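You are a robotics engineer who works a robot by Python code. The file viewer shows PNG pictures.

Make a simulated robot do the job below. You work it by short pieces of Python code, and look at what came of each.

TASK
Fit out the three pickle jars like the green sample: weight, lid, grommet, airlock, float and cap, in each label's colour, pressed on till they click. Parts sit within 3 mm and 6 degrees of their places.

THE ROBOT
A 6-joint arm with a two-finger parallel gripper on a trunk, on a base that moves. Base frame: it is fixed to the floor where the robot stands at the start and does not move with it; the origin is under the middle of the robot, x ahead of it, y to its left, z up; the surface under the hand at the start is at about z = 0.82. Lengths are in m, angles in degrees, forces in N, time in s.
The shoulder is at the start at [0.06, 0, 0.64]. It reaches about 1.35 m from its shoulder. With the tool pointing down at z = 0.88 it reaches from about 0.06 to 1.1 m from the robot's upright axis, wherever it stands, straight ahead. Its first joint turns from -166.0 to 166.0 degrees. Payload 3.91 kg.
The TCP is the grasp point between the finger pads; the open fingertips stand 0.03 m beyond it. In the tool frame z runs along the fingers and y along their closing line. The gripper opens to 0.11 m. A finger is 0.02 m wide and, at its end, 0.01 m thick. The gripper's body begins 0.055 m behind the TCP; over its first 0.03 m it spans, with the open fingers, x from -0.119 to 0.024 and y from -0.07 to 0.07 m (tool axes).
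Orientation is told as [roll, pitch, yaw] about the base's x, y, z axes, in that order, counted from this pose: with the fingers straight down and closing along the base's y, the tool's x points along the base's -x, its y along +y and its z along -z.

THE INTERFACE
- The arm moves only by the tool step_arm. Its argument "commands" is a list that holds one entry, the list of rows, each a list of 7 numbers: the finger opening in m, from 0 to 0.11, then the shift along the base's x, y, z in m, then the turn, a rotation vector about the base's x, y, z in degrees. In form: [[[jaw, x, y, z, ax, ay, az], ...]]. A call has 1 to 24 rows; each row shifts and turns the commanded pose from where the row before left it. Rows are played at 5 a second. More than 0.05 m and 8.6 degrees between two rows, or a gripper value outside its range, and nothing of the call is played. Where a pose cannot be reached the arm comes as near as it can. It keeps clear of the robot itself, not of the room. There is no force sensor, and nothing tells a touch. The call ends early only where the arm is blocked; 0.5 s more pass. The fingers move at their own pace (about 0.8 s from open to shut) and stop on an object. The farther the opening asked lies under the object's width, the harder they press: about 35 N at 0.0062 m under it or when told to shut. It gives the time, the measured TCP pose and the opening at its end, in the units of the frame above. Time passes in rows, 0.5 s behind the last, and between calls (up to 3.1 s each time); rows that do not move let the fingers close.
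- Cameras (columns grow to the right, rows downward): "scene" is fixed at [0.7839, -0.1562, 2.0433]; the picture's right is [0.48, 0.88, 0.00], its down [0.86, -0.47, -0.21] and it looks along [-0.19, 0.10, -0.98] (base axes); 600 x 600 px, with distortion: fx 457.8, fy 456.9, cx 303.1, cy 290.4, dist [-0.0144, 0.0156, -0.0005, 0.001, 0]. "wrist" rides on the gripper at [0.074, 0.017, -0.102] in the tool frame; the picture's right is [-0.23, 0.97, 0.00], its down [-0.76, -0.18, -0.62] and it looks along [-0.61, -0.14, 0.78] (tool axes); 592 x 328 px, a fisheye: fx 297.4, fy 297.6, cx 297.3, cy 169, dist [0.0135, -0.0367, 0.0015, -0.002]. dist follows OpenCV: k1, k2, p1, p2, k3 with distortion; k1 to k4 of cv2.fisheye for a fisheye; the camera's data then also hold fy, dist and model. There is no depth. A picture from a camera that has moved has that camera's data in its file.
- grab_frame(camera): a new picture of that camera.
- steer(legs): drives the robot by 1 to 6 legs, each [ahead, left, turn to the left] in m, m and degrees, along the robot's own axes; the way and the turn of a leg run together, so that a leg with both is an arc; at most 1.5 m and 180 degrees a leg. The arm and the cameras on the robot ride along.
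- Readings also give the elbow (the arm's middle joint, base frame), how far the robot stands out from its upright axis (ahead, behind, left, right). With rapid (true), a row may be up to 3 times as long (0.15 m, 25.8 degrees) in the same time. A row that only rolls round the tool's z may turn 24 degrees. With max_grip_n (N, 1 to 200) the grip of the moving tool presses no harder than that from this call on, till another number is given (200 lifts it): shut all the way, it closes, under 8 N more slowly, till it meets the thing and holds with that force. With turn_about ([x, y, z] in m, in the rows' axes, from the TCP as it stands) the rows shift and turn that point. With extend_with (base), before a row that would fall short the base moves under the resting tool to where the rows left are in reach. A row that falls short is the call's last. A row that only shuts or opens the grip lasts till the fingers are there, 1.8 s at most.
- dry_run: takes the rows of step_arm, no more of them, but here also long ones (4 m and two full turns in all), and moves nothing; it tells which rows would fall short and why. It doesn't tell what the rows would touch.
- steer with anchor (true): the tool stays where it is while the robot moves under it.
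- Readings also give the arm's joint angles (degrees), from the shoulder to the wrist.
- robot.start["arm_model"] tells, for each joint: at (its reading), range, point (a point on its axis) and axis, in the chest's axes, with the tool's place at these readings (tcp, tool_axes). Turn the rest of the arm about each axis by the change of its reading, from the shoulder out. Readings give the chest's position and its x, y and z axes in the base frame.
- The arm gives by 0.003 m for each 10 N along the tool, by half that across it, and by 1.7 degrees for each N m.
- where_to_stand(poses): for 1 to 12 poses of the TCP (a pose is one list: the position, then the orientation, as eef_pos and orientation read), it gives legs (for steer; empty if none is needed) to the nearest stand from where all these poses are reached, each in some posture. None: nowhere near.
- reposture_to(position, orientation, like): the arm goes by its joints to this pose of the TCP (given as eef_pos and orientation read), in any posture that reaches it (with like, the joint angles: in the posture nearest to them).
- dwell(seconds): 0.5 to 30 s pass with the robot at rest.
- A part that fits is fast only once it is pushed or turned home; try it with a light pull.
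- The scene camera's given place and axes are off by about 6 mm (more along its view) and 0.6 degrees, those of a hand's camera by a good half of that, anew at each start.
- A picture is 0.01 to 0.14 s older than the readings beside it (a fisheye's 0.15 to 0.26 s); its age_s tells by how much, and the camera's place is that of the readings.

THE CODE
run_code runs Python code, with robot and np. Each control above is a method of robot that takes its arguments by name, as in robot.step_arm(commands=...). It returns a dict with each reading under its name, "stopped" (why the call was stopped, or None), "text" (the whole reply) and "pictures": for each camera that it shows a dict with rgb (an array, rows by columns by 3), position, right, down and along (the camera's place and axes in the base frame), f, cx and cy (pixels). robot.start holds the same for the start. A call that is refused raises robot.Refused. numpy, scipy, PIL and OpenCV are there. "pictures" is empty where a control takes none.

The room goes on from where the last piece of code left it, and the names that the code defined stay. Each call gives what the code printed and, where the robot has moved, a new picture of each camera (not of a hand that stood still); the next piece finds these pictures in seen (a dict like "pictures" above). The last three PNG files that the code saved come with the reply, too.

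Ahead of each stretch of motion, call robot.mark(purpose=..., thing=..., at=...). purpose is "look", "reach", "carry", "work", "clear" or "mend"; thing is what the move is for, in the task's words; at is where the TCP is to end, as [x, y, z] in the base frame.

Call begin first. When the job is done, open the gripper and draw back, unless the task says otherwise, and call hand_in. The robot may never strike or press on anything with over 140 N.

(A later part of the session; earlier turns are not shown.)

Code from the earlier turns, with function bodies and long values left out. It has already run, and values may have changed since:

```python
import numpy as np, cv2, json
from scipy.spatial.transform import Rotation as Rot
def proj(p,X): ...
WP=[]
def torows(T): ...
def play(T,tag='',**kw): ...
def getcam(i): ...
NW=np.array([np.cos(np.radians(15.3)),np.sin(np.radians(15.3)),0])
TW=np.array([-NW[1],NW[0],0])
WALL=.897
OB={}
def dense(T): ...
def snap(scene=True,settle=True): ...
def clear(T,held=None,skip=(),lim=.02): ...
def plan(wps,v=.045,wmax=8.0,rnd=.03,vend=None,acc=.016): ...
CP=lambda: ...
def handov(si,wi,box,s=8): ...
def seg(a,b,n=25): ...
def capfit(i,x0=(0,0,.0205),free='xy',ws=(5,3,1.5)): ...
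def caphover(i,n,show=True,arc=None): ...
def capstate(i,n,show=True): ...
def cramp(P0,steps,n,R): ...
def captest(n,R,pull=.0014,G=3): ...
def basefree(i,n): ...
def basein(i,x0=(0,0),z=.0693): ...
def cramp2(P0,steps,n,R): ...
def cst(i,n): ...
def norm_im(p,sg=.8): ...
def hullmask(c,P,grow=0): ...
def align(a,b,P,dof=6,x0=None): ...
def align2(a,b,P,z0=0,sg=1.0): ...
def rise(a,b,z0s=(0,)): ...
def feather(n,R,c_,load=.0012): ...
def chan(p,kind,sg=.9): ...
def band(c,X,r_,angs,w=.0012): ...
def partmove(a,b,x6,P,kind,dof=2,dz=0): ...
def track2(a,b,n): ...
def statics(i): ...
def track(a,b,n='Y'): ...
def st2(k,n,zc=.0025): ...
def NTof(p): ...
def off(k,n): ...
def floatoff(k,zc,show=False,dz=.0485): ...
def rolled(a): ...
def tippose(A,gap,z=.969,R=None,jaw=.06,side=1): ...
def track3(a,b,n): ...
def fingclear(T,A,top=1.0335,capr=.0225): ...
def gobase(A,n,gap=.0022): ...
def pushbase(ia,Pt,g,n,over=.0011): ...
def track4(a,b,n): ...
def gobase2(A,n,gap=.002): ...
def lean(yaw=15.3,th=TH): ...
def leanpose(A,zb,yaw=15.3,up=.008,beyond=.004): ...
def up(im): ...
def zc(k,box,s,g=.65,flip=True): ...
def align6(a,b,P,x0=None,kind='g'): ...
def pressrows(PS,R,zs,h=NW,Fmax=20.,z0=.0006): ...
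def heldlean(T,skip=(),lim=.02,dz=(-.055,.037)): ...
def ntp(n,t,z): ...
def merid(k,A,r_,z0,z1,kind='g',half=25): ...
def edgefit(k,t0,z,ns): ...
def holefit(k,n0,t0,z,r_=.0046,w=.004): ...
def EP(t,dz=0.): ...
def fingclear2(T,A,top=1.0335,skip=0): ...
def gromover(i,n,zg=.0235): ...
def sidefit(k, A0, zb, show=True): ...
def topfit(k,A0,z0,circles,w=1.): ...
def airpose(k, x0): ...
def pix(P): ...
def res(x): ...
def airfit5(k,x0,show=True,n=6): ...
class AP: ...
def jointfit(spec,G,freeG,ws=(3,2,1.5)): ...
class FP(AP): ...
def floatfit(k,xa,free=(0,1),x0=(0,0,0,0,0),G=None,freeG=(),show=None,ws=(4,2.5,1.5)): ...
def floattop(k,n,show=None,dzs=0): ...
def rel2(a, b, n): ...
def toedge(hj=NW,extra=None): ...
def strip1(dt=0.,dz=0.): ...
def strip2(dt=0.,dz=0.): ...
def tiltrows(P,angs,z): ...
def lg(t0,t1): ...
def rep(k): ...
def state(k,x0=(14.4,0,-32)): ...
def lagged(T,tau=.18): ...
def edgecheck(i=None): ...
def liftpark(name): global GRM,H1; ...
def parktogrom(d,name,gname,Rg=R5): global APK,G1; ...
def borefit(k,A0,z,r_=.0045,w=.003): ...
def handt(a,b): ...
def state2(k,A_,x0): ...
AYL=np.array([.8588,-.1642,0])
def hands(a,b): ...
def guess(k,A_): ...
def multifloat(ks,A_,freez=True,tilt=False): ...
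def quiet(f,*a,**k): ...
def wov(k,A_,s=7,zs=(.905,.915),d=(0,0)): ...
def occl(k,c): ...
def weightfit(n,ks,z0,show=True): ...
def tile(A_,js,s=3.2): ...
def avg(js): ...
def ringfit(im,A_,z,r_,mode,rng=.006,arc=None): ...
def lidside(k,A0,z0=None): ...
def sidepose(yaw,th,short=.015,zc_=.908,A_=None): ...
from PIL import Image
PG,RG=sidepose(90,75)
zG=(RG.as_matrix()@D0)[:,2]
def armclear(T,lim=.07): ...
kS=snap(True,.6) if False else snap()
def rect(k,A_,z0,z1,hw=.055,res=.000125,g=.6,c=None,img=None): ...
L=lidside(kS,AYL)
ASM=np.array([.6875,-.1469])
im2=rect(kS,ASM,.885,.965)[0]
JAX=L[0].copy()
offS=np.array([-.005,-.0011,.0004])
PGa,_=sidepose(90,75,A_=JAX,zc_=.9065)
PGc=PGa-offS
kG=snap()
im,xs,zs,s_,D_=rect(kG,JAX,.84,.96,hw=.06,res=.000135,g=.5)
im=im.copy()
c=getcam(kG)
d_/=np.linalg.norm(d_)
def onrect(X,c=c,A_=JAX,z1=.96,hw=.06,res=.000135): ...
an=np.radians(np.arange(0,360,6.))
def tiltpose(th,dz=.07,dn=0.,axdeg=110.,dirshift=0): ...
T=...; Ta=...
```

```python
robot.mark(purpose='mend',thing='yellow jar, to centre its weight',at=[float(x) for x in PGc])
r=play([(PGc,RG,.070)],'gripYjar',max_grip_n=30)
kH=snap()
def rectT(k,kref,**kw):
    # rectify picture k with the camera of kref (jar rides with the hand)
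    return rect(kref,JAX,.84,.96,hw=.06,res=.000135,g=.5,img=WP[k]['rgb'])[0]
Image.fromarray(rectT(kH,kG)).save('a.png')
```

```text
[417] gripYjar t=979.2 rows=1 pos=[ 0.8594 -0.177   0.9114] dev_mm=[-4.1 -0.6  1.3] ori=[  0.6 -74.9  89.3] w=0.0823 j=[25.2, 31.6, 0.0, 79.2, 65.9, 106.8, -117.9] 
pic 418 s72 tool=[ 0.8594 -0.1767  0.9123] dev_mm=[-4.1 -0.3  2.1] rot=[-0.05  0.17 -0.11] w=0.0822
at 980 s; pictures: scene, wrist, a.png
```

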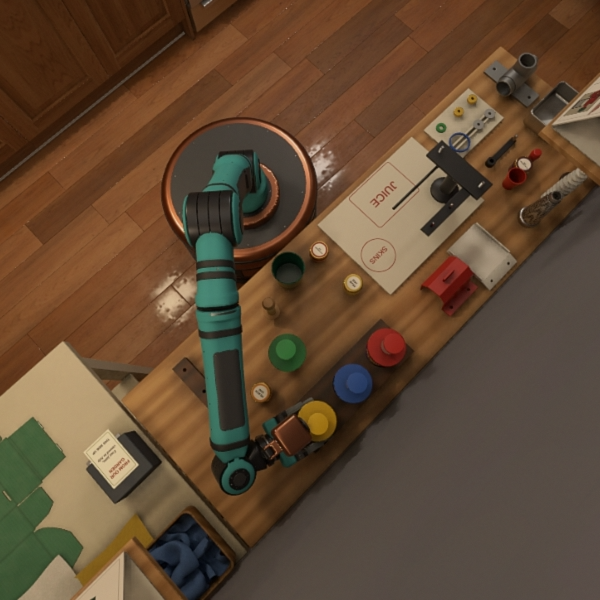

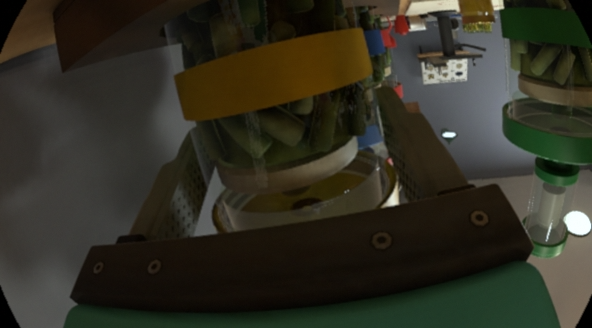

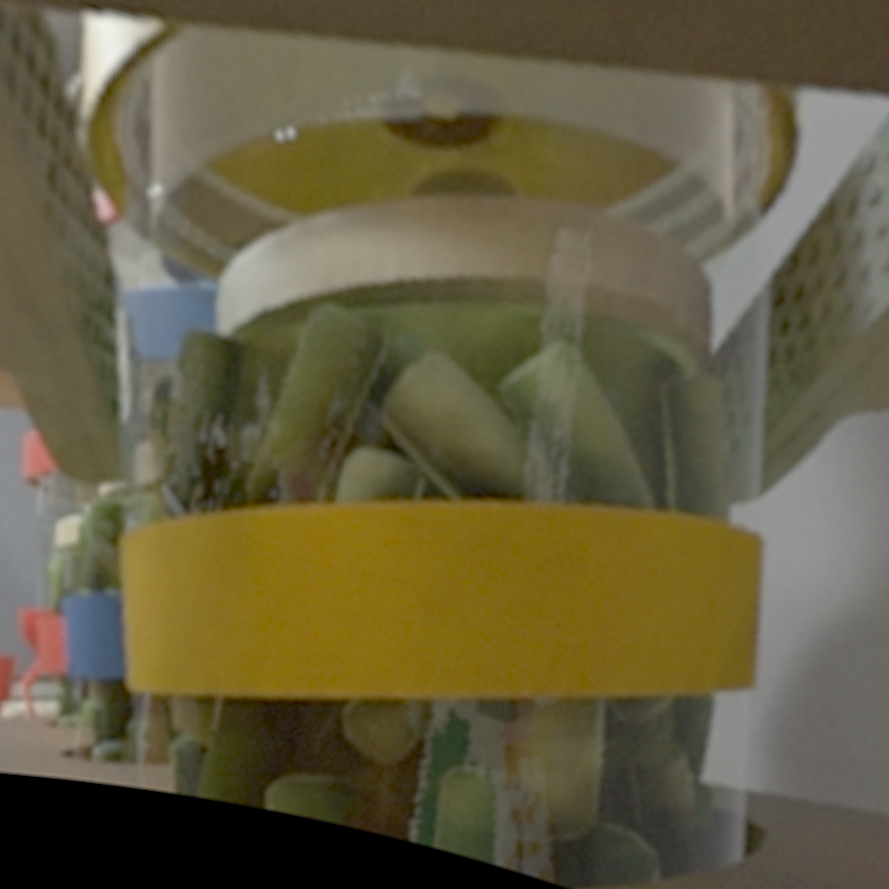

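```python
DZ=.075
p_,R_=tiltpose(12,DZ,-.003)
T=plan([(PGc+[0,0,.052],RG,.07),(p_,R_,.07)],v=.018,wmax=4,rnd=.015,acc=.006,vend=.004)
print(len(T))
robot.mark(purpose='mend',thing='yellow jar, to centre its weight',at=[float(x) for x in p_])
r=play(T,'lift12')
k1=snap()
Image.fromarray(rectT(k1,kG)).save('a.png')
```

```text
9
[418] lift12 t=981.9 rows=9 pos=[ 0.8575 -0.1783  0.9835] dev_mm=[-3.5 -1.  -0.6] ori=[-45.5 -74.5 133.9] w=0.0822 j=[25.8, 29.3, 0.0, 76.7, 72.3, 108.5, -122.6] 
pic 419 s73 tool=[ 0.8577 -0.1779  0.9844] dev_mm=[-3.4 -0.7  0.4] rot=[-0.24  0.31 -0.22] w=0.0822
at 982 s; pictures: scene, wrist, a.png
```

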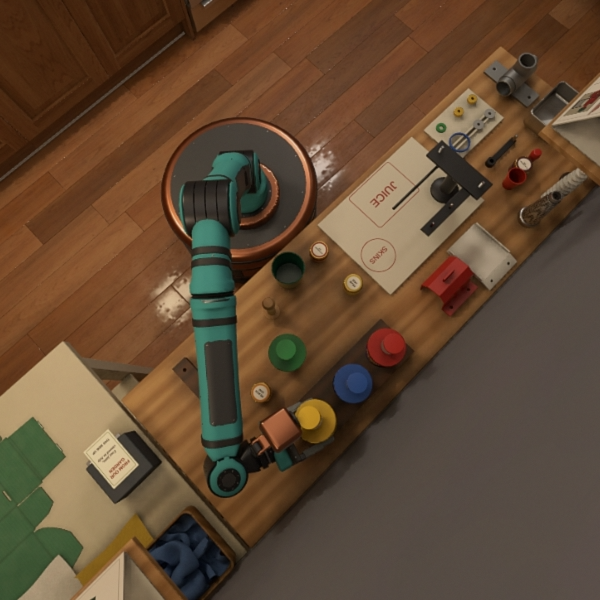

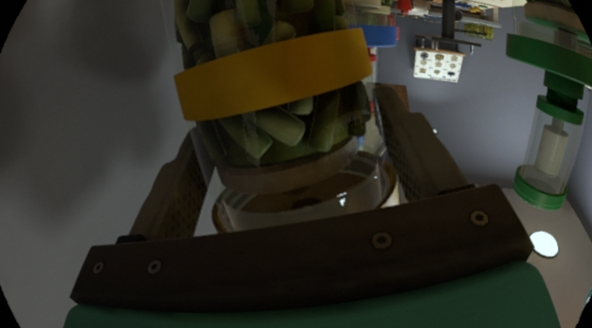

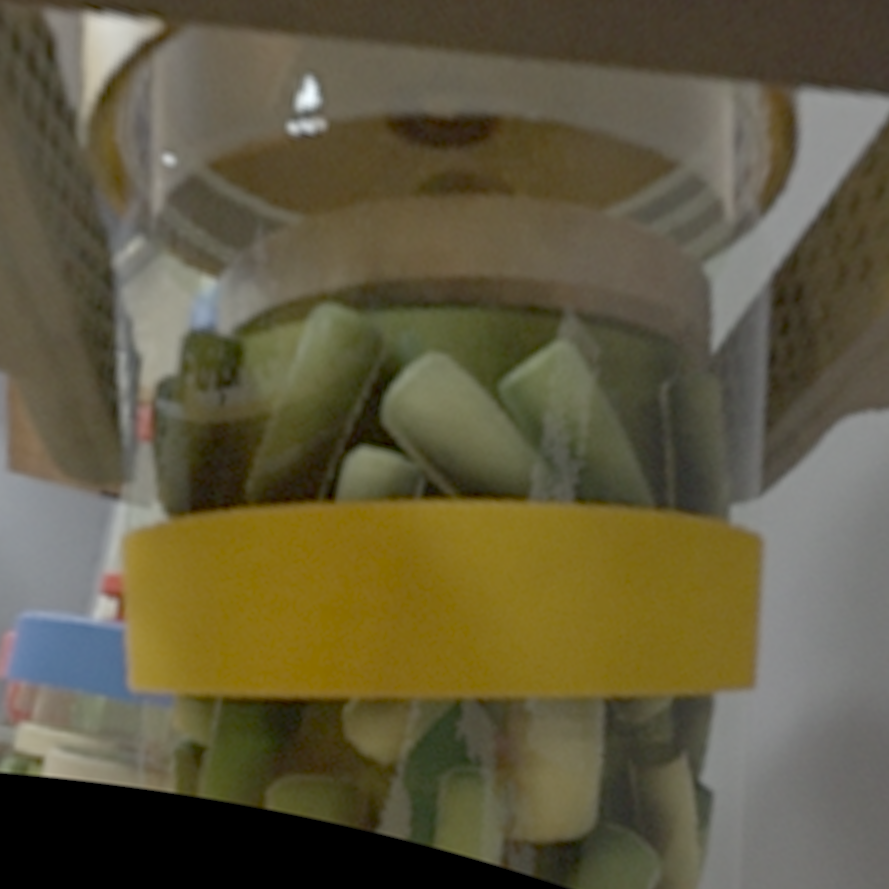

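```python
from scipy.ndimage import gaussian_filter1d as gf
def edge(prof,lo,hi,sign):
    g=sign*gf(prof.astype(float),4,order=1);i=lo+int(np.argmax(g[lo:hi]));a,b,c_=g[i-1:i+2]
    return i+.5*(a-c_)/(a-2*b+c_),b
def wmeas(k):
    im=rectT(k,kG).astype(float);br=im.mean(2);ch=(im[...,0]-im[...,2])/(im.sum(2)+1)
    wr=edge(br[295:335].mean(0),640,735,1);wr2=edge(ch[295:335].mean(0),640,735,-1)
    ll=edge(ch[560:660].mean(0),100,160,1)[0];lr=edge(ch[560:660].mean(0),730,790,-1)[0]
    kn=br[178:190].mean(0);kl=edge(kn,370,440,-1)[0];kr=edge(kn,470,540,1)[0]
    return dict(wr=round(wr[0],1),wr2=round(wr2[0],1),lab=round((ll+lr)/2,1),knob=round((kl+kr)/2,1),kw=round(kr-kl,1))
for k in(kG,kH,k1):print(k,wmeas(k))
uW=np.array([np.cos(np.radians(20)),np.sin(np.radians(20)),0])
def pulse(th,amp=.045):
    p_,R_=tiltpose(th,DZ,-.003)
    return [(p_-uW*amp,R_,.07),(p_,R_,.07)]
def jarpts(q,R):
    Rr=R*RG.inv();a=np.radians(np.arange(0,360,15))
    X=np.vstack([np.c_[JAX[0]+r_*np.cos(a),JAX[1]+r_*np.sin(a),np.full(len(a),z)] for r_,z in[(.0413,.826),(.0413,.88),(.045,.932),(.045,.947),(.0225,.99),(.0225,1.033)]])
    return q+offS+Rr.apply(X-(PGc+offS))
def jarclear(T):
    w={}
    for q,R,j in T:
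        X=jarpts(q,R);ds={'wall':WALL-(X@NW).max()}
        for n,(x,y,r_,z) in OB.items():
            if n in('jY','aYj','jYc'):continue
            a=np.hypot(X[:,0]-x,X[:,1]-y)-r_;b=X[:,2]-z
            ds[n]=np.where((a>0)&(b>0),np.hypot(a,b),np.maximum(a,b)).min()
        for n,d in ds.items():
            if d<.05 and d<w.get(n,9):w[n]=round(float(d),3)
    return w
for th in(14,24,34):
    T=pulse(th);Ta=[(q+offS,R,.0826) for q,R,j in T]
    print(th,clear(Ta,lim=.04,skip=('jY','aYj','jYc')),armclear(Ta,.06),jarclear(T))
```

```text
417 {'wr': np.float64(708.8), 'wr2': np.float64(707.8), 'lab': np.float64(437.2), 'knob': np.float64(461.7), 'kw': np.float64(81.0)}
418 {'wr': np.float64(711.8), 'wr2': np.float64(709.0), 'lab': np.float64(439.3), 'knob': np.float64(464.8), 'kw': np.float64(89.8)}
419 {'wr': np.float64(711.5), 'wr2': np.float64(709.2), 'lab': np.float64(439.2), 'knob': np.float64(445.8), 'kw': np.float64(55.0)}
14 {('fingers', 'smp'): (0.0381, 0)} {} {'jB': 0.034, 'tray0': 0.048, 'tray1': 0.048, 'tray2': 0.048}
24 {('fingers', 'smp'): (0.0379, 0)} {} {'jB': 0.035, 'tray0': 0.046, 'tray1': 0.046, 'tray2': 0.046, 'wall': 0.042}
34 {('fingers', 'smp'): (0.0372, 0)} {} {'jB': 0.033, 'tray0': 0.047, 'tray1': 0.047, 'tray2': 0.047, 'wall': 0.033}
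at 982 s; pictures: none, as the robot has not moved
```

```python
robot.mark(purpose='mend',thing='yellow jar, shake its weight to the middle',at=[float(x) for x in tiltpose(20,DZ,-.003)[0]])
PL=[]
for th in(14.5,17,19.5,22):
    r=play(pulse(th),f'shake{th}')
    k=snap(False) ;m=wmeas(k);PL.append((th,k,m));print(th,m)
    if r['stopped'] or abs(m['wr']-711.5)>1.8 or abs(m['wr2']-709.2)>2.5 or abs(m['lab']-439.2)>2:break
Image.fromarray(rectT(k,kG)).save('a.png')
```

```text
[419] shake14.5 t=983.4 rows=2 pos=[ 0.8564 -0.1791  0.9854] dev_mm=[-4.7 -1.9  1.5] ori=[-54.5 -73.3 142.6] w=0.0822 j=[25.9, 29.2, 0.0, 77.1, 73.4, 108.7, -125.1] 
pic 420 s73 tool=[ 0.8581 -0.1799  0.9849] dev_mm=[-3.  -2.6  1. ] rot=[-0.04  0.07  0.05] w=0.0822
14.5 {'wr': np.float64(662.6), 'wr2': np.float64(659.0), 'lab': np.float64(442.2), 'knob': np.float64(430.7), 'kw': np.float64(116.2)}
at 984 s; pictures: scene, wrist, a.png
```

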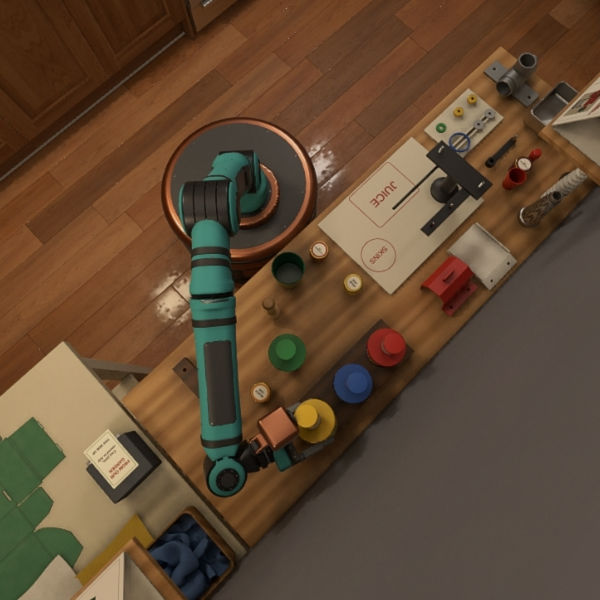

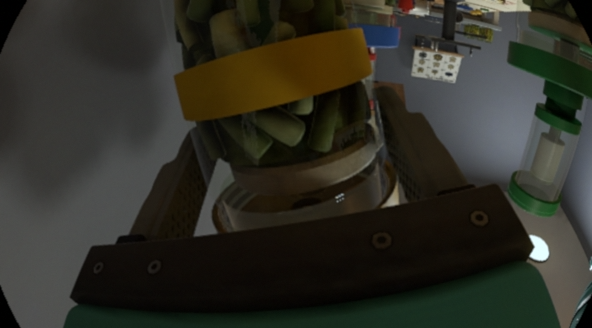

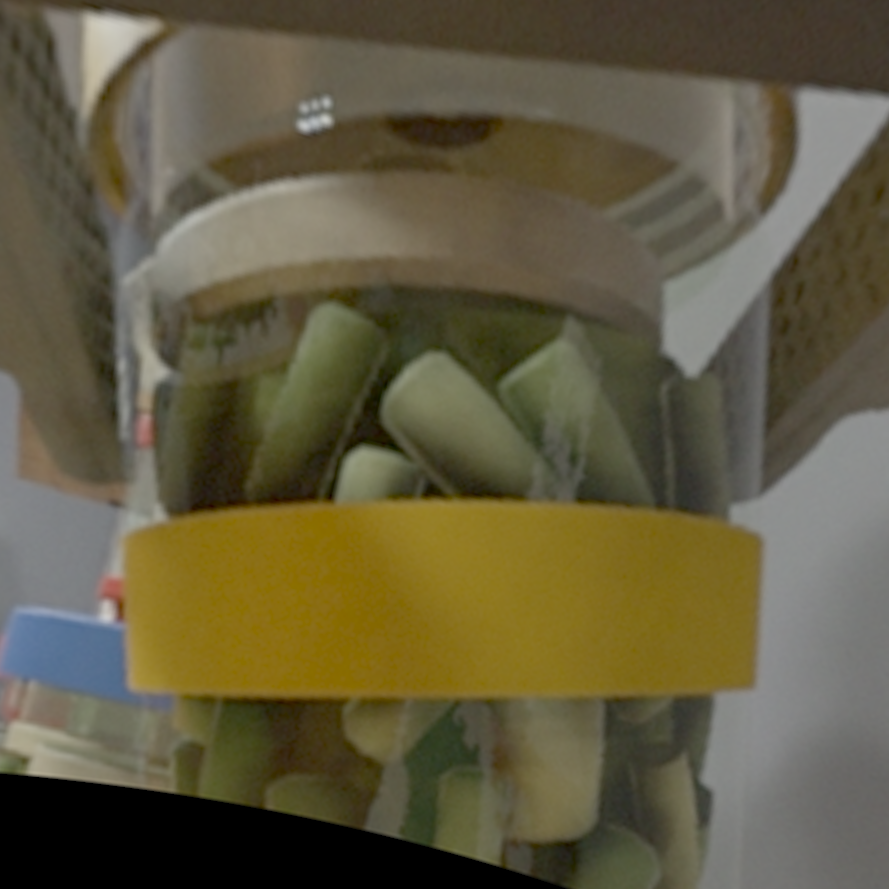

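```python
def rpulse(th,amp):
    p_,R_=tiltpose(-th,DZ,-.042)
    return [(p_+uW*amp,R_,.07),(p_,R_,.07)]
for th in(0,8,14):
    T=rpulse(th,.045);Ta=[(q+offS,R,.0826) for q,R,j in T]
    print(th,clear(Ta,lim=.035,skip=('jY','aYj','jYc')),armclear(Ta,.06),jarclear(T))
p_,R_=tiltpose(0,DZ,-.042)
robot.mark(purpose='mend',thing='yellow jar, shake its weight to the middle',at=[float(x) for x in p_])
T=plan([(p_,R_,.07)],v=.014,wmax=4.5,acc=.006)
m0=PL[-1][2];first=True
for th,amp in[(0,.034),(0,.042),(1.2,.045),(3.2,.045),(5.2,.045),(7.2,.045),(9.2,.045),(11.2,.045)]:
    r=play((T+[T[-1]] if first else [])+rpulse(th,amp),f'back{th}');first=False
    k=snap(False);m=wmeas(k);PL.append((-th,k,m,amp));print(th,amp,m)
    if r['stopped'] or abs(m['wr']-m0['wr'])>2 or abs(m['wr2']-m0['wr2'])>3.5 or abs(m['lab']-441)>4:break
Image.fromarray(rectT(k,kG)).save('a.png')
```

```text
0 {} {} {'jB': 0.033, 'smp': 0.048}
8 {} {} {'jB': 0.034, 'smp': 0.039}
14 {} {} {'jB': 0.035, 'tray0': 0.048, 'tray1': 0.048, 'tray2': 0.048, 'smp': 0.032}
[420] back0 t=986.3 rows=8 pos=[ 0.8206 -0.1919  0.9847] dev_mm=[-3.5 -1.2 -0.4] ori=[  0.  -75.   89.9] w=0.0822 j=[27.3, 27.0, 0.0, 78.7, 66.8, 110.7, -113.9] 
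pic 421 s73 tool=[ 0.8202 -0.1922  0.986 ] dev_mm=[-3.9 -1.5  0.9] rot=[-0.05  0.01 -0.13] w=0.0822
0 0.034 {'wr': np.float64(662.7), 'wr2': np.float64(659.9), 'lab': np.float64(442.5), 'knob': np.float64(451.4), 'kw': np.float64(161.8)}
[421] back0 t=987.9 rows=2 pos=[ 0.8211 -0.1915  0.9862] dev_mm=[-3.  -0.8  1.1] ori=[  0.  -75.   89.9] w=0.0822 j=[27.2, 26.9, 0.0, 78.8, 66.8, 110.6, -113.9] 
pic 422 s73 tool=[ 0.8209 -0.1914  0.9866] dev_mm=[-3.2 -0.7  1.5] rot=[ 0.01  0.02 -0.12] w=0.0822
0 0.042 {'wr': np.float64(662.7), 'wr2': np.float64(659.4), 'lab': np.float64(442.6), 'knob': np.float64(454.6), 'kw': np.float64(167.1)}
[422] back1.2 t=989.5 rows=2 pos=[ 0.8204 -0.1915  0.9865] dev_mm=[-3.7 -0.8  1.3] ori=[  4.  -74.7  86.1] w=0.0822 j=[27.1, 26.9, 0.0, 78.7, 66.4, 110.8, -112.9] 
pic 423 s73 tool=[ 0.8205 -0.1914  0.9871] dev_mm=[-3.6 -0.7  1.9] rot=[0.03 0.06 0.13] w=0.0822
1.2 0.045 {'wr': np.float64(662.6), 'wr2': np.float64(659.6), 'lab': np.float64(442.6), 'knob': np.float64(453.2), 'kw': np.float64(167.8)}
[423] back3.2 t=991.1 rows=2 pos=[ 0.8199 -0.1919  0.9868] dev_mm=[-4.1 -1.2  1.4] ori=[  9.8 -73.4  80.5] w=0.0822 j=[27.0, 26.9, 0.0, 78.3, 65.3, 110.9, -111.3] 
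pic 424 s73 tool=[ 0.82   -0.1918  0.9864] dev_mm=[-4.1 -1.1  1. ] rot=[-0.26 -0.16 -0.03] w=0.0822
3.2 0.045 {'wr': np.float64(662.5), 'wr2': np.float64(659.3), 'lab': np.float64(442.6), 'knob': np.float64(465.9), 'kw': np.float64(192.5)}
[424] back5.2 t=992.7 rows=2 pos=[ 0.8196 -0.1906  0.9851] dev_mm=[-4.4  0.1 -0.5] ori=[ 17.2 -72.6  73.7] w=0.0822 j=[26.9, 27.1, 0.0, 78.0, 64.8, 111.4, -109.2] 
pic 425 s73 tool=[ 0.8196 -0.1903  0.9856] dev_mm=[-4.4  0.5  0. ] rot=[0.1  0.18 0.16] w=0.0822
5.2 0.045 {'wr': np.float64(662.8), 'wr2': np.float64(660.1), 'lab': np.float64(442.6), 'knob': np.float64(455.4), 'kw': np.float64(168.9)}
[425] back7.2 t=994.3 rows=2 pos=[ 0.8196 -0.1905  0.9852] dev_mm=[-4.4  0.3 -0.6] ori=[ 21.2 -71.1  69.8] w=0.0822 j=[26.8, 27.1, 0.0, 77.6, 63.9, 111.5, -107.5] 
pic 426 s73 tool=[ 0.8193 -0.1906  0.9862] dev_mm=[-4.6  0.1  0.4] rot=[-0.23 -0.02  0.16] w=0.0822
7.2 0.045 {'wr': np.float64(664.4), 'wr2': np.float64(660.9), 'lab': np.float64(442.5), 'knob': np.float64(477.9), 'kw': np.float64(126.4)}
[426] back9.2 t=995.9 rows=2 pos=[ 0.8212 -0.1898  0.9856] dev_mm=[-2.8  1.  -0.4] ori=[ 25.8 -69.9  65.6] w=0.0822 j=[26.6, 27.3, 0.0, 77.1, 63.3, 111.9, -105.8] 
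pic 427 s73 tool=[ 0.8203 -0.1899  0.9856] dev_mm=[-3.6  0.8 -0.3] rot=[-0.1  -0.08  0.17] w=0.0822
9.2 0.045 {'wr': np.float64(723.1), 'wr2': np.float64(719.9), 'lab': np.float64(442.4), 'knob': np.float64(476.5), 'kw': np.float64(83.2)}
at 996 s; pictures: scene, wrist, a.png
```

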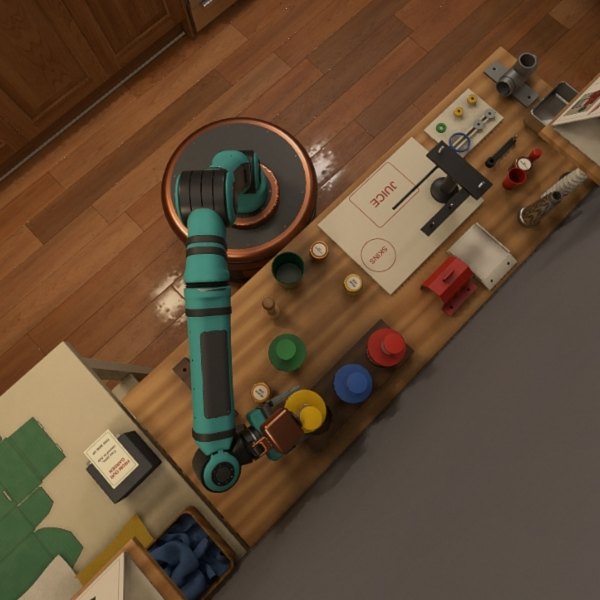

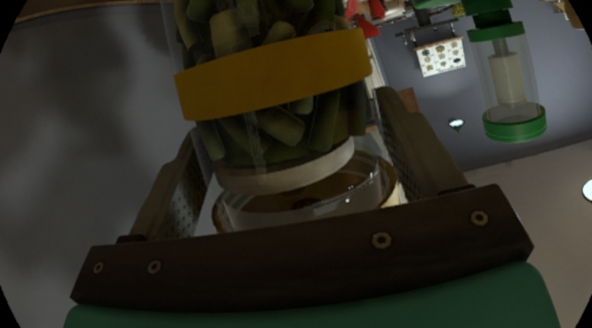

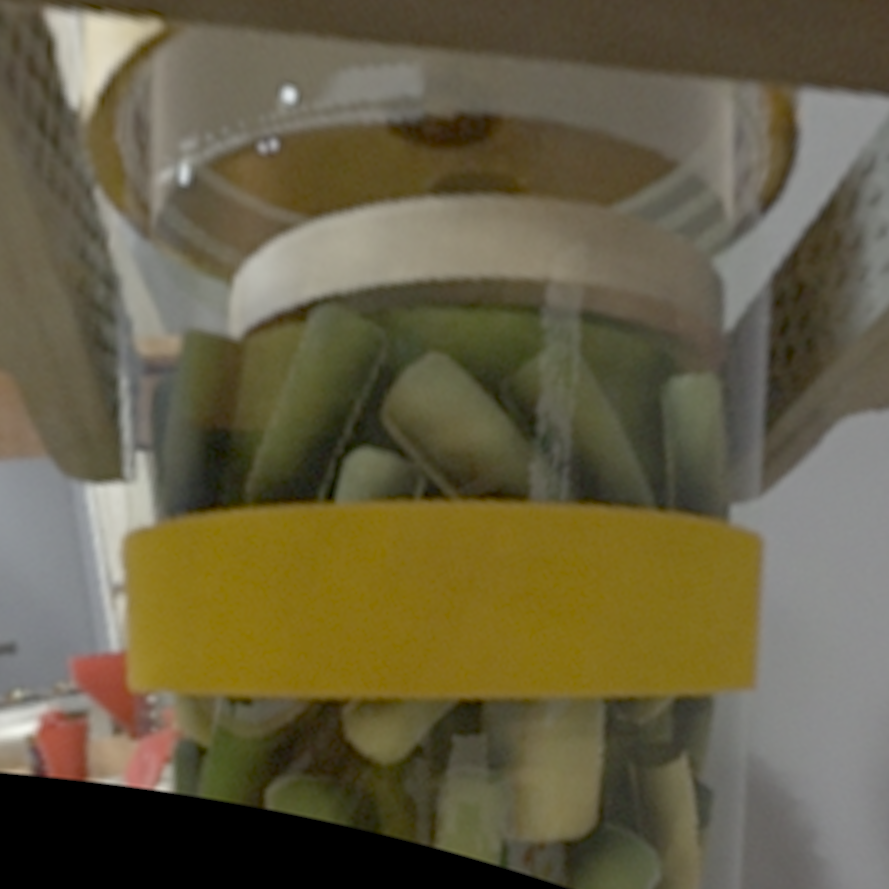

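```python
p_,R_=tiltpose(6,DZ,-.003)
robot.mark(purpose='mend',thing='yellow jar, shake its weight to the middle',at=[float(x) for x in p_])
T=plan([(p_,R_,.07)],v=.014,wmax=4.5,acc=.006)
m0=PL[-1][2];first=True
for th in(6.0,6.7,7.3,7.9,8.5,9.1):
    r=play((T+[T[-1]]*2 if first else [])+pulse(th,.045),f'fwd{th}');first=False
    k=snap(False);m=wmeas(k);PL.append((th,k,m,.045));print(th,m)
    if r['stopped'] or abs(m['wr']+m['wr2']-m0['wr']-m0['wr2'])/2>1.0 or abs(m['lab']-441)>4:break
Image.fromarray(rectT(k,kG)).save('a.png')
```

```text
[427] fwd6.0 t=998.9 rows=9 pos=[ 0.8559 -0.179   0.9854] dev_mm=[-4.9 -1.7  0.8] ori=[-23.6 -75.8 112.9] w=0.0822 j=[25.6, 29.3, 0.0, 75.8, 70.1, 109.0, -117.3] 
pic 428 s73 tool=[ 0.8555 -0.1785  0.9856] dev_mm=[-5.4 -1.2  1. ] rot=[-0.03 -0.   -0.02] w=0.0822
6.0 {'wr': np.float64(723.1), 'wr2': np.float64(720.3), 'lab': np.float64(441.4), 'knob': np.float64(475.9), 'kw': np.float64(84.7)}
[428] fwd6.7 t=1000.5 rows=2 pos=[ 0.8548 -0.1791  0.9865] dev_mm=[-6.1 -1.8  2. ] ori=[-26.  -75.8 115. ] w=0.0822 j=[25.6, 29.2, 0.0, 75.9, 70.3, 108.8, -117.9] 
pic 429 s73 tool=[ 0.8558 -0.1784  0.9869] dev_mm=[-5.  -1.1  2.4] rot=[-0.17  0.13 -0.08] w=0.0822
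6.7 {'wr': np.float64(722.5), 'wr2': np.float64(720.1), 'lab': np.float64(441.5), 'knob': np.float64(476.6), 'kw': np.float64(88.4)}
[429] fwd7.3 t=1002.0 rows=2 pos=[ 0.8565 -0.1794  0.9845] dev_mm=[-4.4 -2.1  0. ] ori=[-28.3 -75.6 117.5] w=0.0822 j=[25.6, 29.3, 0.0, 75.7, 70.5, 108.9, -118.3] 
pic 430 s73 tool=[ 0.8565 -0.1789  0.9859] dev_mm=[-4.3 -1.5  1.4] rot=[0.02 0.02 0.14] w=0.0822
7.3 {'wr': np.float64(717.7), 'wr2': np.float64(714.6), 'lab': np.float64(441.5), 'knob': np.float64(470.5), 'kw': np.float64(91.7)}
at 1003 s; pictures: scene, wrist, a.png
```

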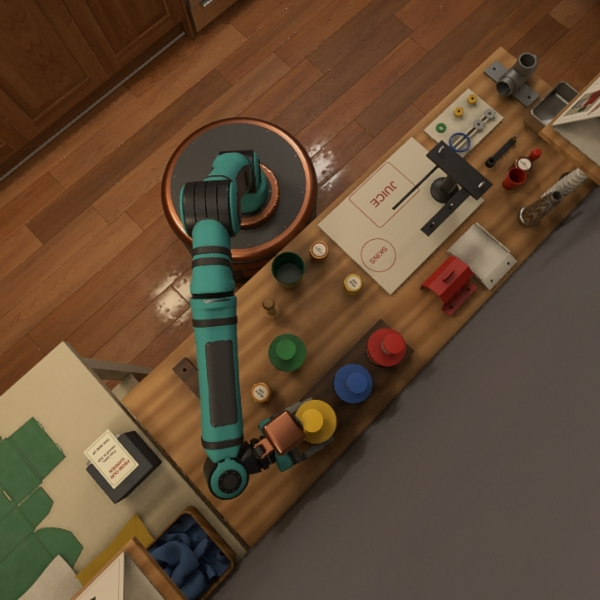

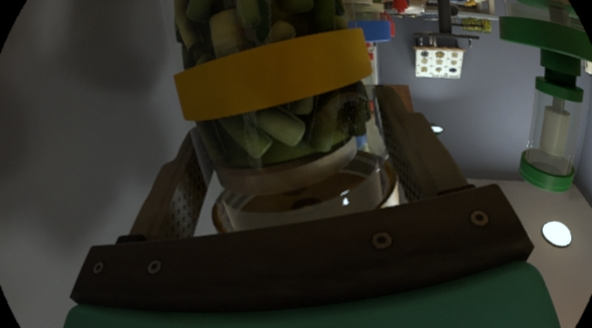

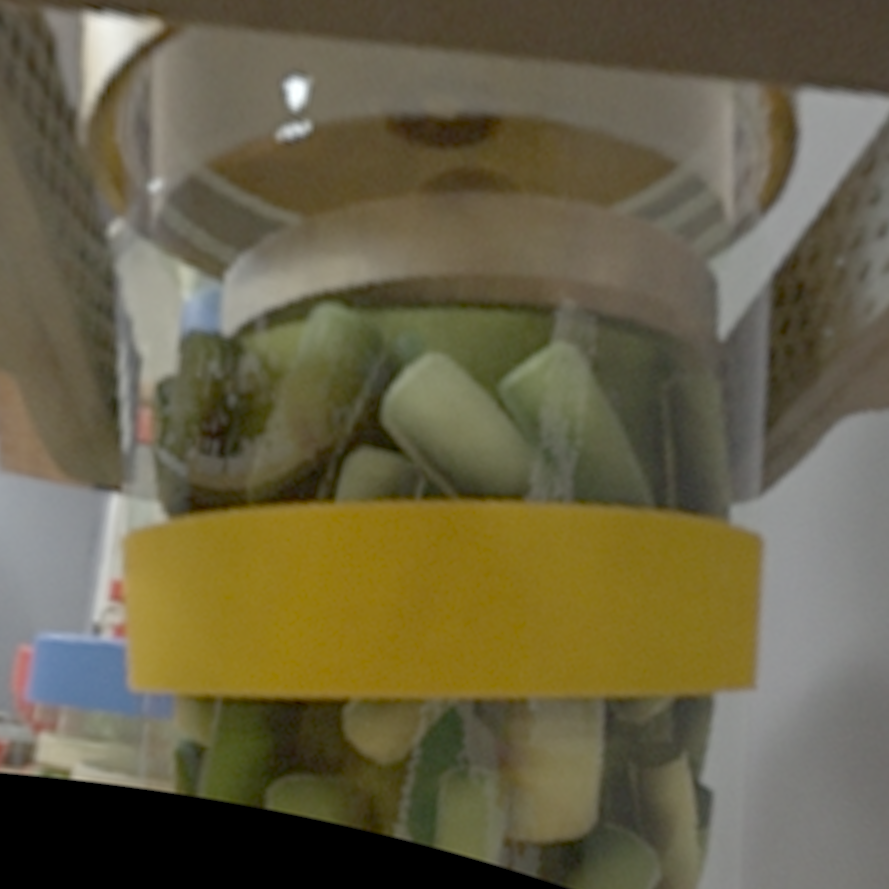

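```python
th=7.7
r=play(pulse(th,.045),f'fwd{th}')
k=snap(False);m=wmeas(k);PL.append((th,k,m,.045));print(th,m)
Image.fromarray(rectT(k,kG)).save('a.png')
```

```text
[430] fwd7.7 t=1003.7 rows=2 pos=[ 0.856  -0.179   0.9853] dev_mm=[-4.9 -1.7  0.9] ori=[-31.  -75.5 120.2] w=0.0822 j=[25.6, 29.4, 0.0, 75.9, 70.8, 109.0, -119.0] 
pic 431 s73 tool=[ 0.8569 -0.178   0.9856] dev_mm=[-4.  -0.7  1.2] rot=[-0.16 -0.11  0.29] w=0.0822
7.7 {'wr': np.float64(663.8), 'wr2': np.float64(660.6), 'lab': np.float64(441.6), 'knob': np.float64(464.4), 'kw': np.float64(113.4)}
at 1004 s; pictures: scene, wrist, a.png
```

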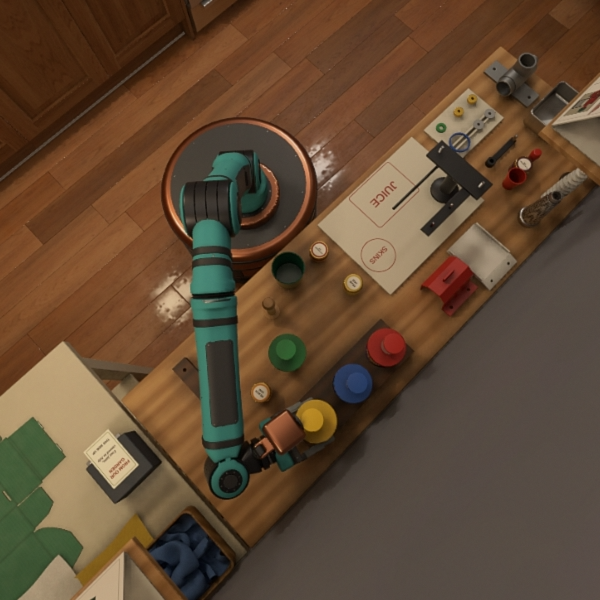

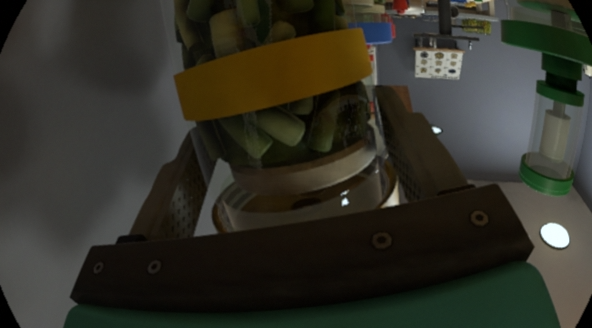

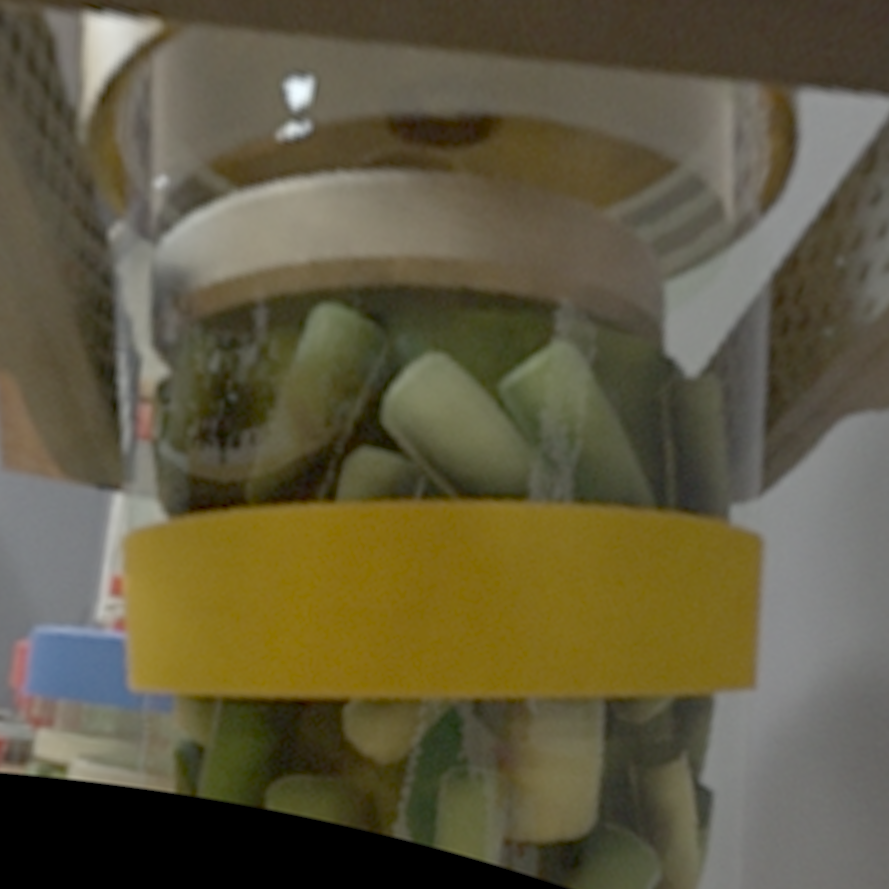

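```python
wx=lambda m:(m['wr']+m['wr2']+3.1)/2
def creep(th,sign,nmax,first=True,goal=1.5,aim=.5):
    pf=(lambda t:rpulse(t,.045)) if sign<0 else (lambda t:pulse(t,.045))
    p_,R_=pf(th)[1][:2]
    T=plan([(p_,R_,.07)],v=.014,wmax=4.5,acc=.006) if first else []
    for i in range(nmax):
        x0=wx(PL[-1][2])
        r=play((T+[T[-1]]*3 if (i==0 and T) else [])+pf(th),f'creep{th:.2f}')
        k=snap(False);m=wmeas(k);PL.append((sign*th,k,m,.045))
        d=-sign*(wx(m)-x0)*.17;off=(wx(m)-692.5)*.17
        print(f'   >>> th={th:.2f} slid {d:.2f} mm, off {off:.2f}',m['wr'],m['wr2'],m['lab'])
        if r['stopped'] or abs(m['lab']-441.5)>4 or abs(off)<goal or d>2.5:break
        th+=float(np.clip((np.sqrt(aim)-np.sqrt(max(d,0)))/np.sqrt(1.25)*.5,-.25,.15))
    return k,th
robot.mark(purpose='mend',thing='yellow jar, shake its weight to the middle',at=[float(x) for x in tiltpose(-7.2,DZ,-.042)[0]])
k,thn=creep(7.15,-1,5)
Image.fromarray(rectT(k,kG)).save('a.png')
```

```text
[431] creep7.15 t=1006.7 rows=10 pos=[ 0.8215 -0.192   0.9866] dev_mm=[-2.5 -1.2  0.8] ori=[ 21.6 -71.5  69.6] w=0.0822 j=[26.8, 27.3, 0.0, 77.2, 64.3, 111.7, -107.4] 
pic 432 s73 tool=[ 0.8209 -0.1927  0.9867] dev_mm=[-3.1 -2.   1. ] rot=[ 0.14 -0.11  0.06] w=0.0822
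   >>> th=7.15 slid 0.03 mm, off -4.85 664.4 660.4 442.5
[432] creep7.30 t=1008.4 rows=2 pos=[ 0.8202 -0.1918  0.9868] dev_mm=[-3.8 -1.   1. ] ori=[ 21.7 -71.2  69.1] w=0.0822 j=[26.9, 27.1, 0.0, 77.4, 64.1, 111.5, -107.1] 
pic 433 s73 tool=[ 0.8204 -0.1918  0.9876] dev_mm=[-3.6 -1.   1.8] rot=[-0.11  0.07 -0.15] w=0.0822
   >>> th=7.30 slid 0.35 mm, off -4.50 666.3 662.6 442.5
[433] creep7.35 t=1010.0 rows=2 pos=[ 0.8201 -0.1921  0.9858] dev_mm=[-3.9 -1.3  0. ] ori=[ 21.8 -71.1  69. ] w=0.0822 j=[26.9, 27.2, 0.0, 77.5, 64.0, 111.5, -107.3] 
pic 434 s73 tool=[ 0.8197 -0.192   0.9863] dev_mm=[-4.3 -1.2  0.5] rot=[-0.1   0.   -0.13] w=0.0822
   >>> th=7.35 slid 8.21 mm, off 3.71 714.2 711.3 442.4
at 1010 s; pictures: scene, wrist, a.png
```

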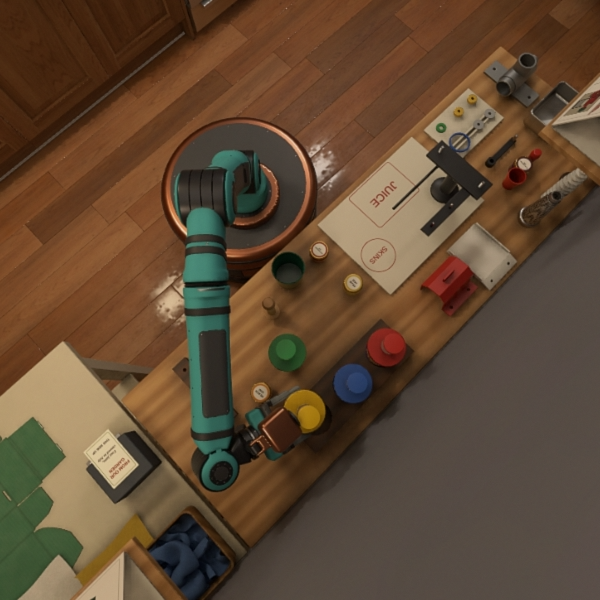

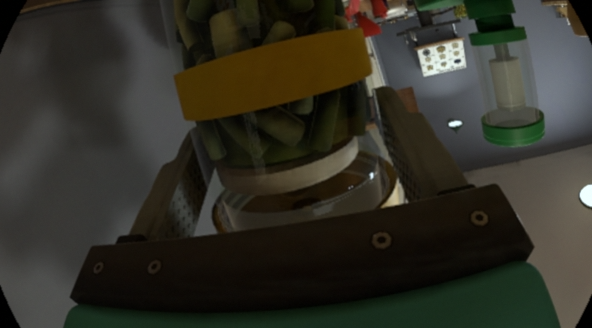

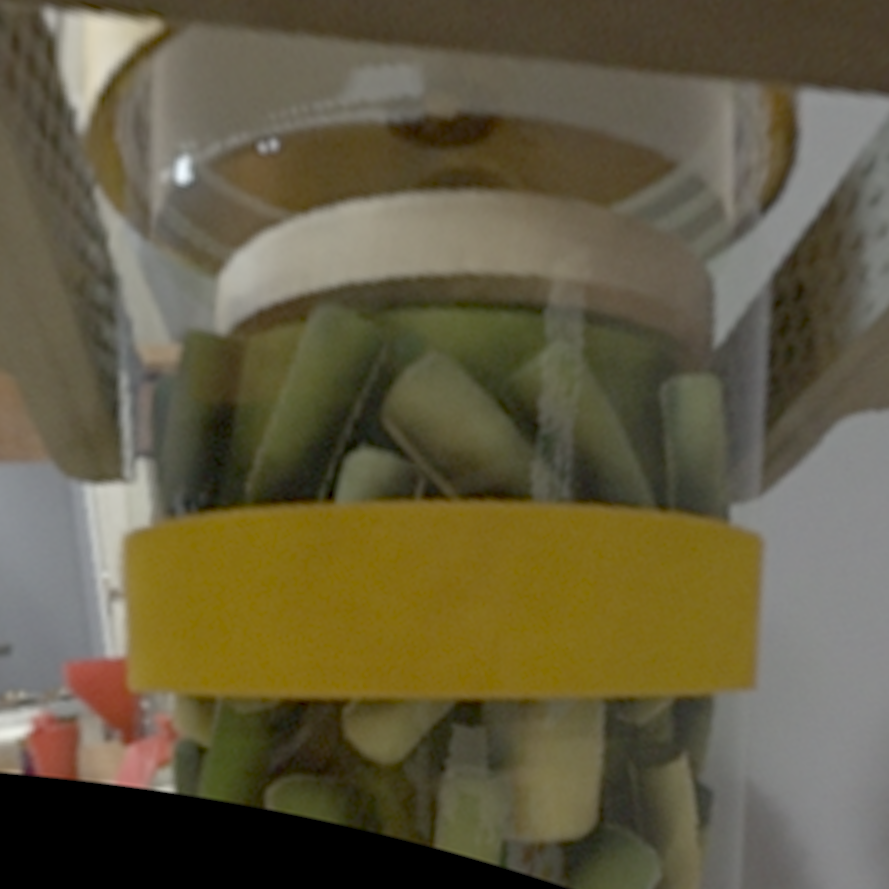

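```python
u8=np.array([np.cos(np.radians(8)),np.sin(np.radians(8)),0])
P0=PGc+[0,0,DZ]+u8*.004
def lpulse(amp,u=u8):return [(P0-u*amp,RG,.07),(P0,RG,.07)]
T=lpulse(.07);Ta=[(q+offS,R,.0826) for q,R,j in T]
print(clear(Ta,lim=.04,skip=('jY','aYj','jYc')),armclear(Ta,.06),jarclear(T))
robot.mark(purpose='mend',thing='yellow jar, shake its weight to the middle',at=[float(x) for x in P0])
play(plan([(P0,RG,.07)],v=.014,wmax=4.5,acc=.006),'level')
amp=.067
for i in range(9):
    x0=wx(PL[-1][2])
    r=play(lpulse(amp),f'lev{amp:.4f}',rapid=True)
    k=snap(False);m=wmeas(k);PL.append((0,k,m,amp))
    d=-(wx(m)-x0)*.15;off=(wx(m)-692)*.15
    print(f'   >>> amp={amp:.4f} slid {d:.2f} mm, off {off:.2f}',m['wr'],m['wr2'],m['lab'])
    if r['stopped'] or abs(m['lab']-441.5)>4 or abs(d)>1.0:break
    amp+=.003 if d<.09 else .001
Image.fromarray(rectT(k,kG)).save('a.png')
```

```text
{('fingers', 'smp'): (0.0297, 0), ('fingers', 'smptop'): (0.0291, 0)} {} {'jB': 0.034, 'smp': 0.022, 'smptop': 0.041, 'jam': 0.045}
[434] level t=1012.0 rows=5 pos=[ 0.8633 -0.1758  0.9851] dev_mm=[-4.2  0.  -0. ] ori=[  0.1 -74.8  90. ] w=0.0822 j=[25.1, 30.1, 0.0, 73.6, 68.1, 109.5, -111.2] 
[434] lev0.0670 t=1013.0 rows=2 pos=[ 0.8634 -0.1777  0.9866] dev_mm=[-4.1 -1.9  1.5] ori=[ -0.2 -74.8  90.2] w=0.0822 j=[25.0, 30.1, 0.0, 73.6, 68.1, 109.5, -111.2] 
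pic 435 s73 tool=[ 0.8646 -0.1766  0.9854] dev_mm=[-2.9 -0.8  0.3] rot=[-0.1   0.03  0.09] w=0.0822
   >>> amp=0.0670 slid 0.16 mm, off 3.19 713.3 710.1 435.0
at 1014 s; pictures: scene, wrist, a.png
```

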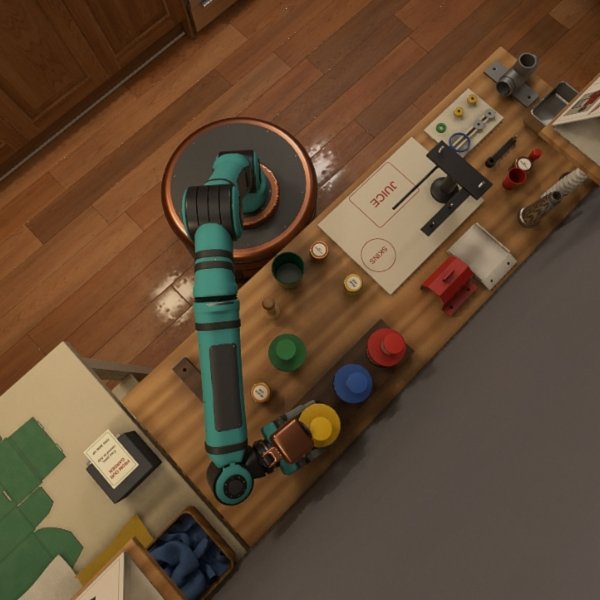

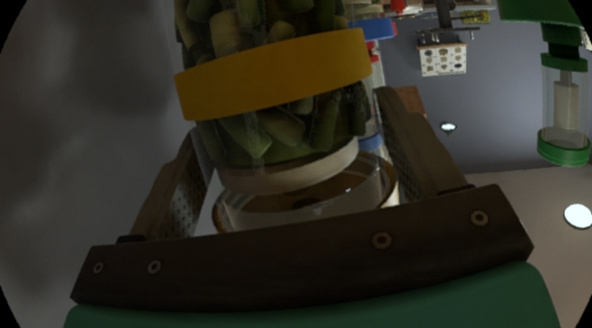

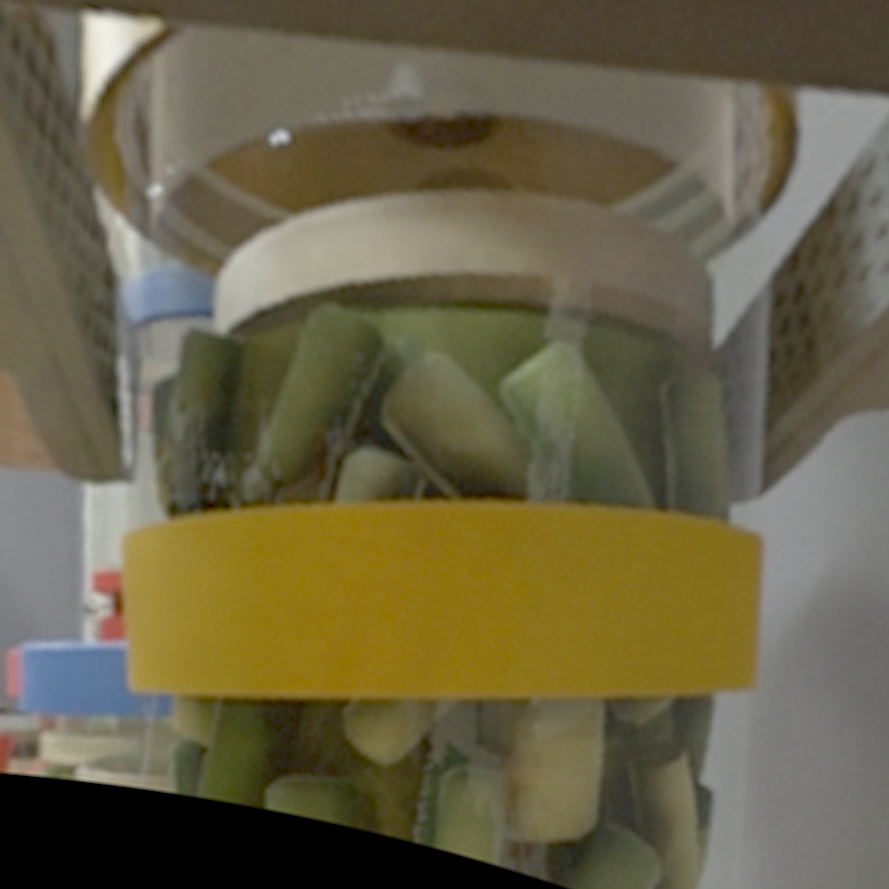

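```python
def labr(k):
    im=rectT(k,kG).astype(float);ch=(im[...,0]-im[...,2])/(im.sum(2)+1);return edge(ch[560:660].mean(0),730,790,-1)[0]
lr0=labr(PL[-1][1]);print(lr0,labr(kH))
amp=.0685
robot.mark(purpose='mend',thing='yellow jar, shake its weight to the middle',at=[float(x) for x in P0])
for i in range(8):
    x0=wx(PL[-1][2])
    r=play(lpulse(amp),f'lev{amp:.4f}',rapid=True)
    k=snap(False);m=wmeas(k);PL.append((0,k,m,amp))
    d=-(wx(m)-x0)*.15;off=(wx(m)-692)*.15
    print(f'   >>> amp={amp:.4f} slid {d:.2f} mm, off {off:.2f}',m['wr'],m['wr2'],round(labr(k),1))
    if r['stopped'] or abs(labr(k)-lr0)>4 or abs(d)>.6:break
    amp+=.0025 if d<.09 else .001
Image.fromarray(rectT(k,kG)).save('a.png')
```

```text
756.2990337107461 755.8286382116785
[435] lev0.0685 t=1014.7 rows=2 pos=[ 0.8642 -0.1776  0.9844] dev_mm=[-3.3 -1.8 -0.7] ori=[  0.  -74.9  90. ] w=0.0822 j=[25.1, 30.2, 0.0, 73.4, 68.1, 109.5, -111.2] 
pic 436 s73 tool=[ 0.8645 -0.1775  0.9849] dev_mm=[-3.  -1.7 -0.2] rot=[-0.08  0.02  0.04] w=0.0822
   >>> amp=0.0685 slid 0.67 mm, off 2.52 708.7 705.8 756.4
at 1015 s; pictures: scene, wrist, a.png
```

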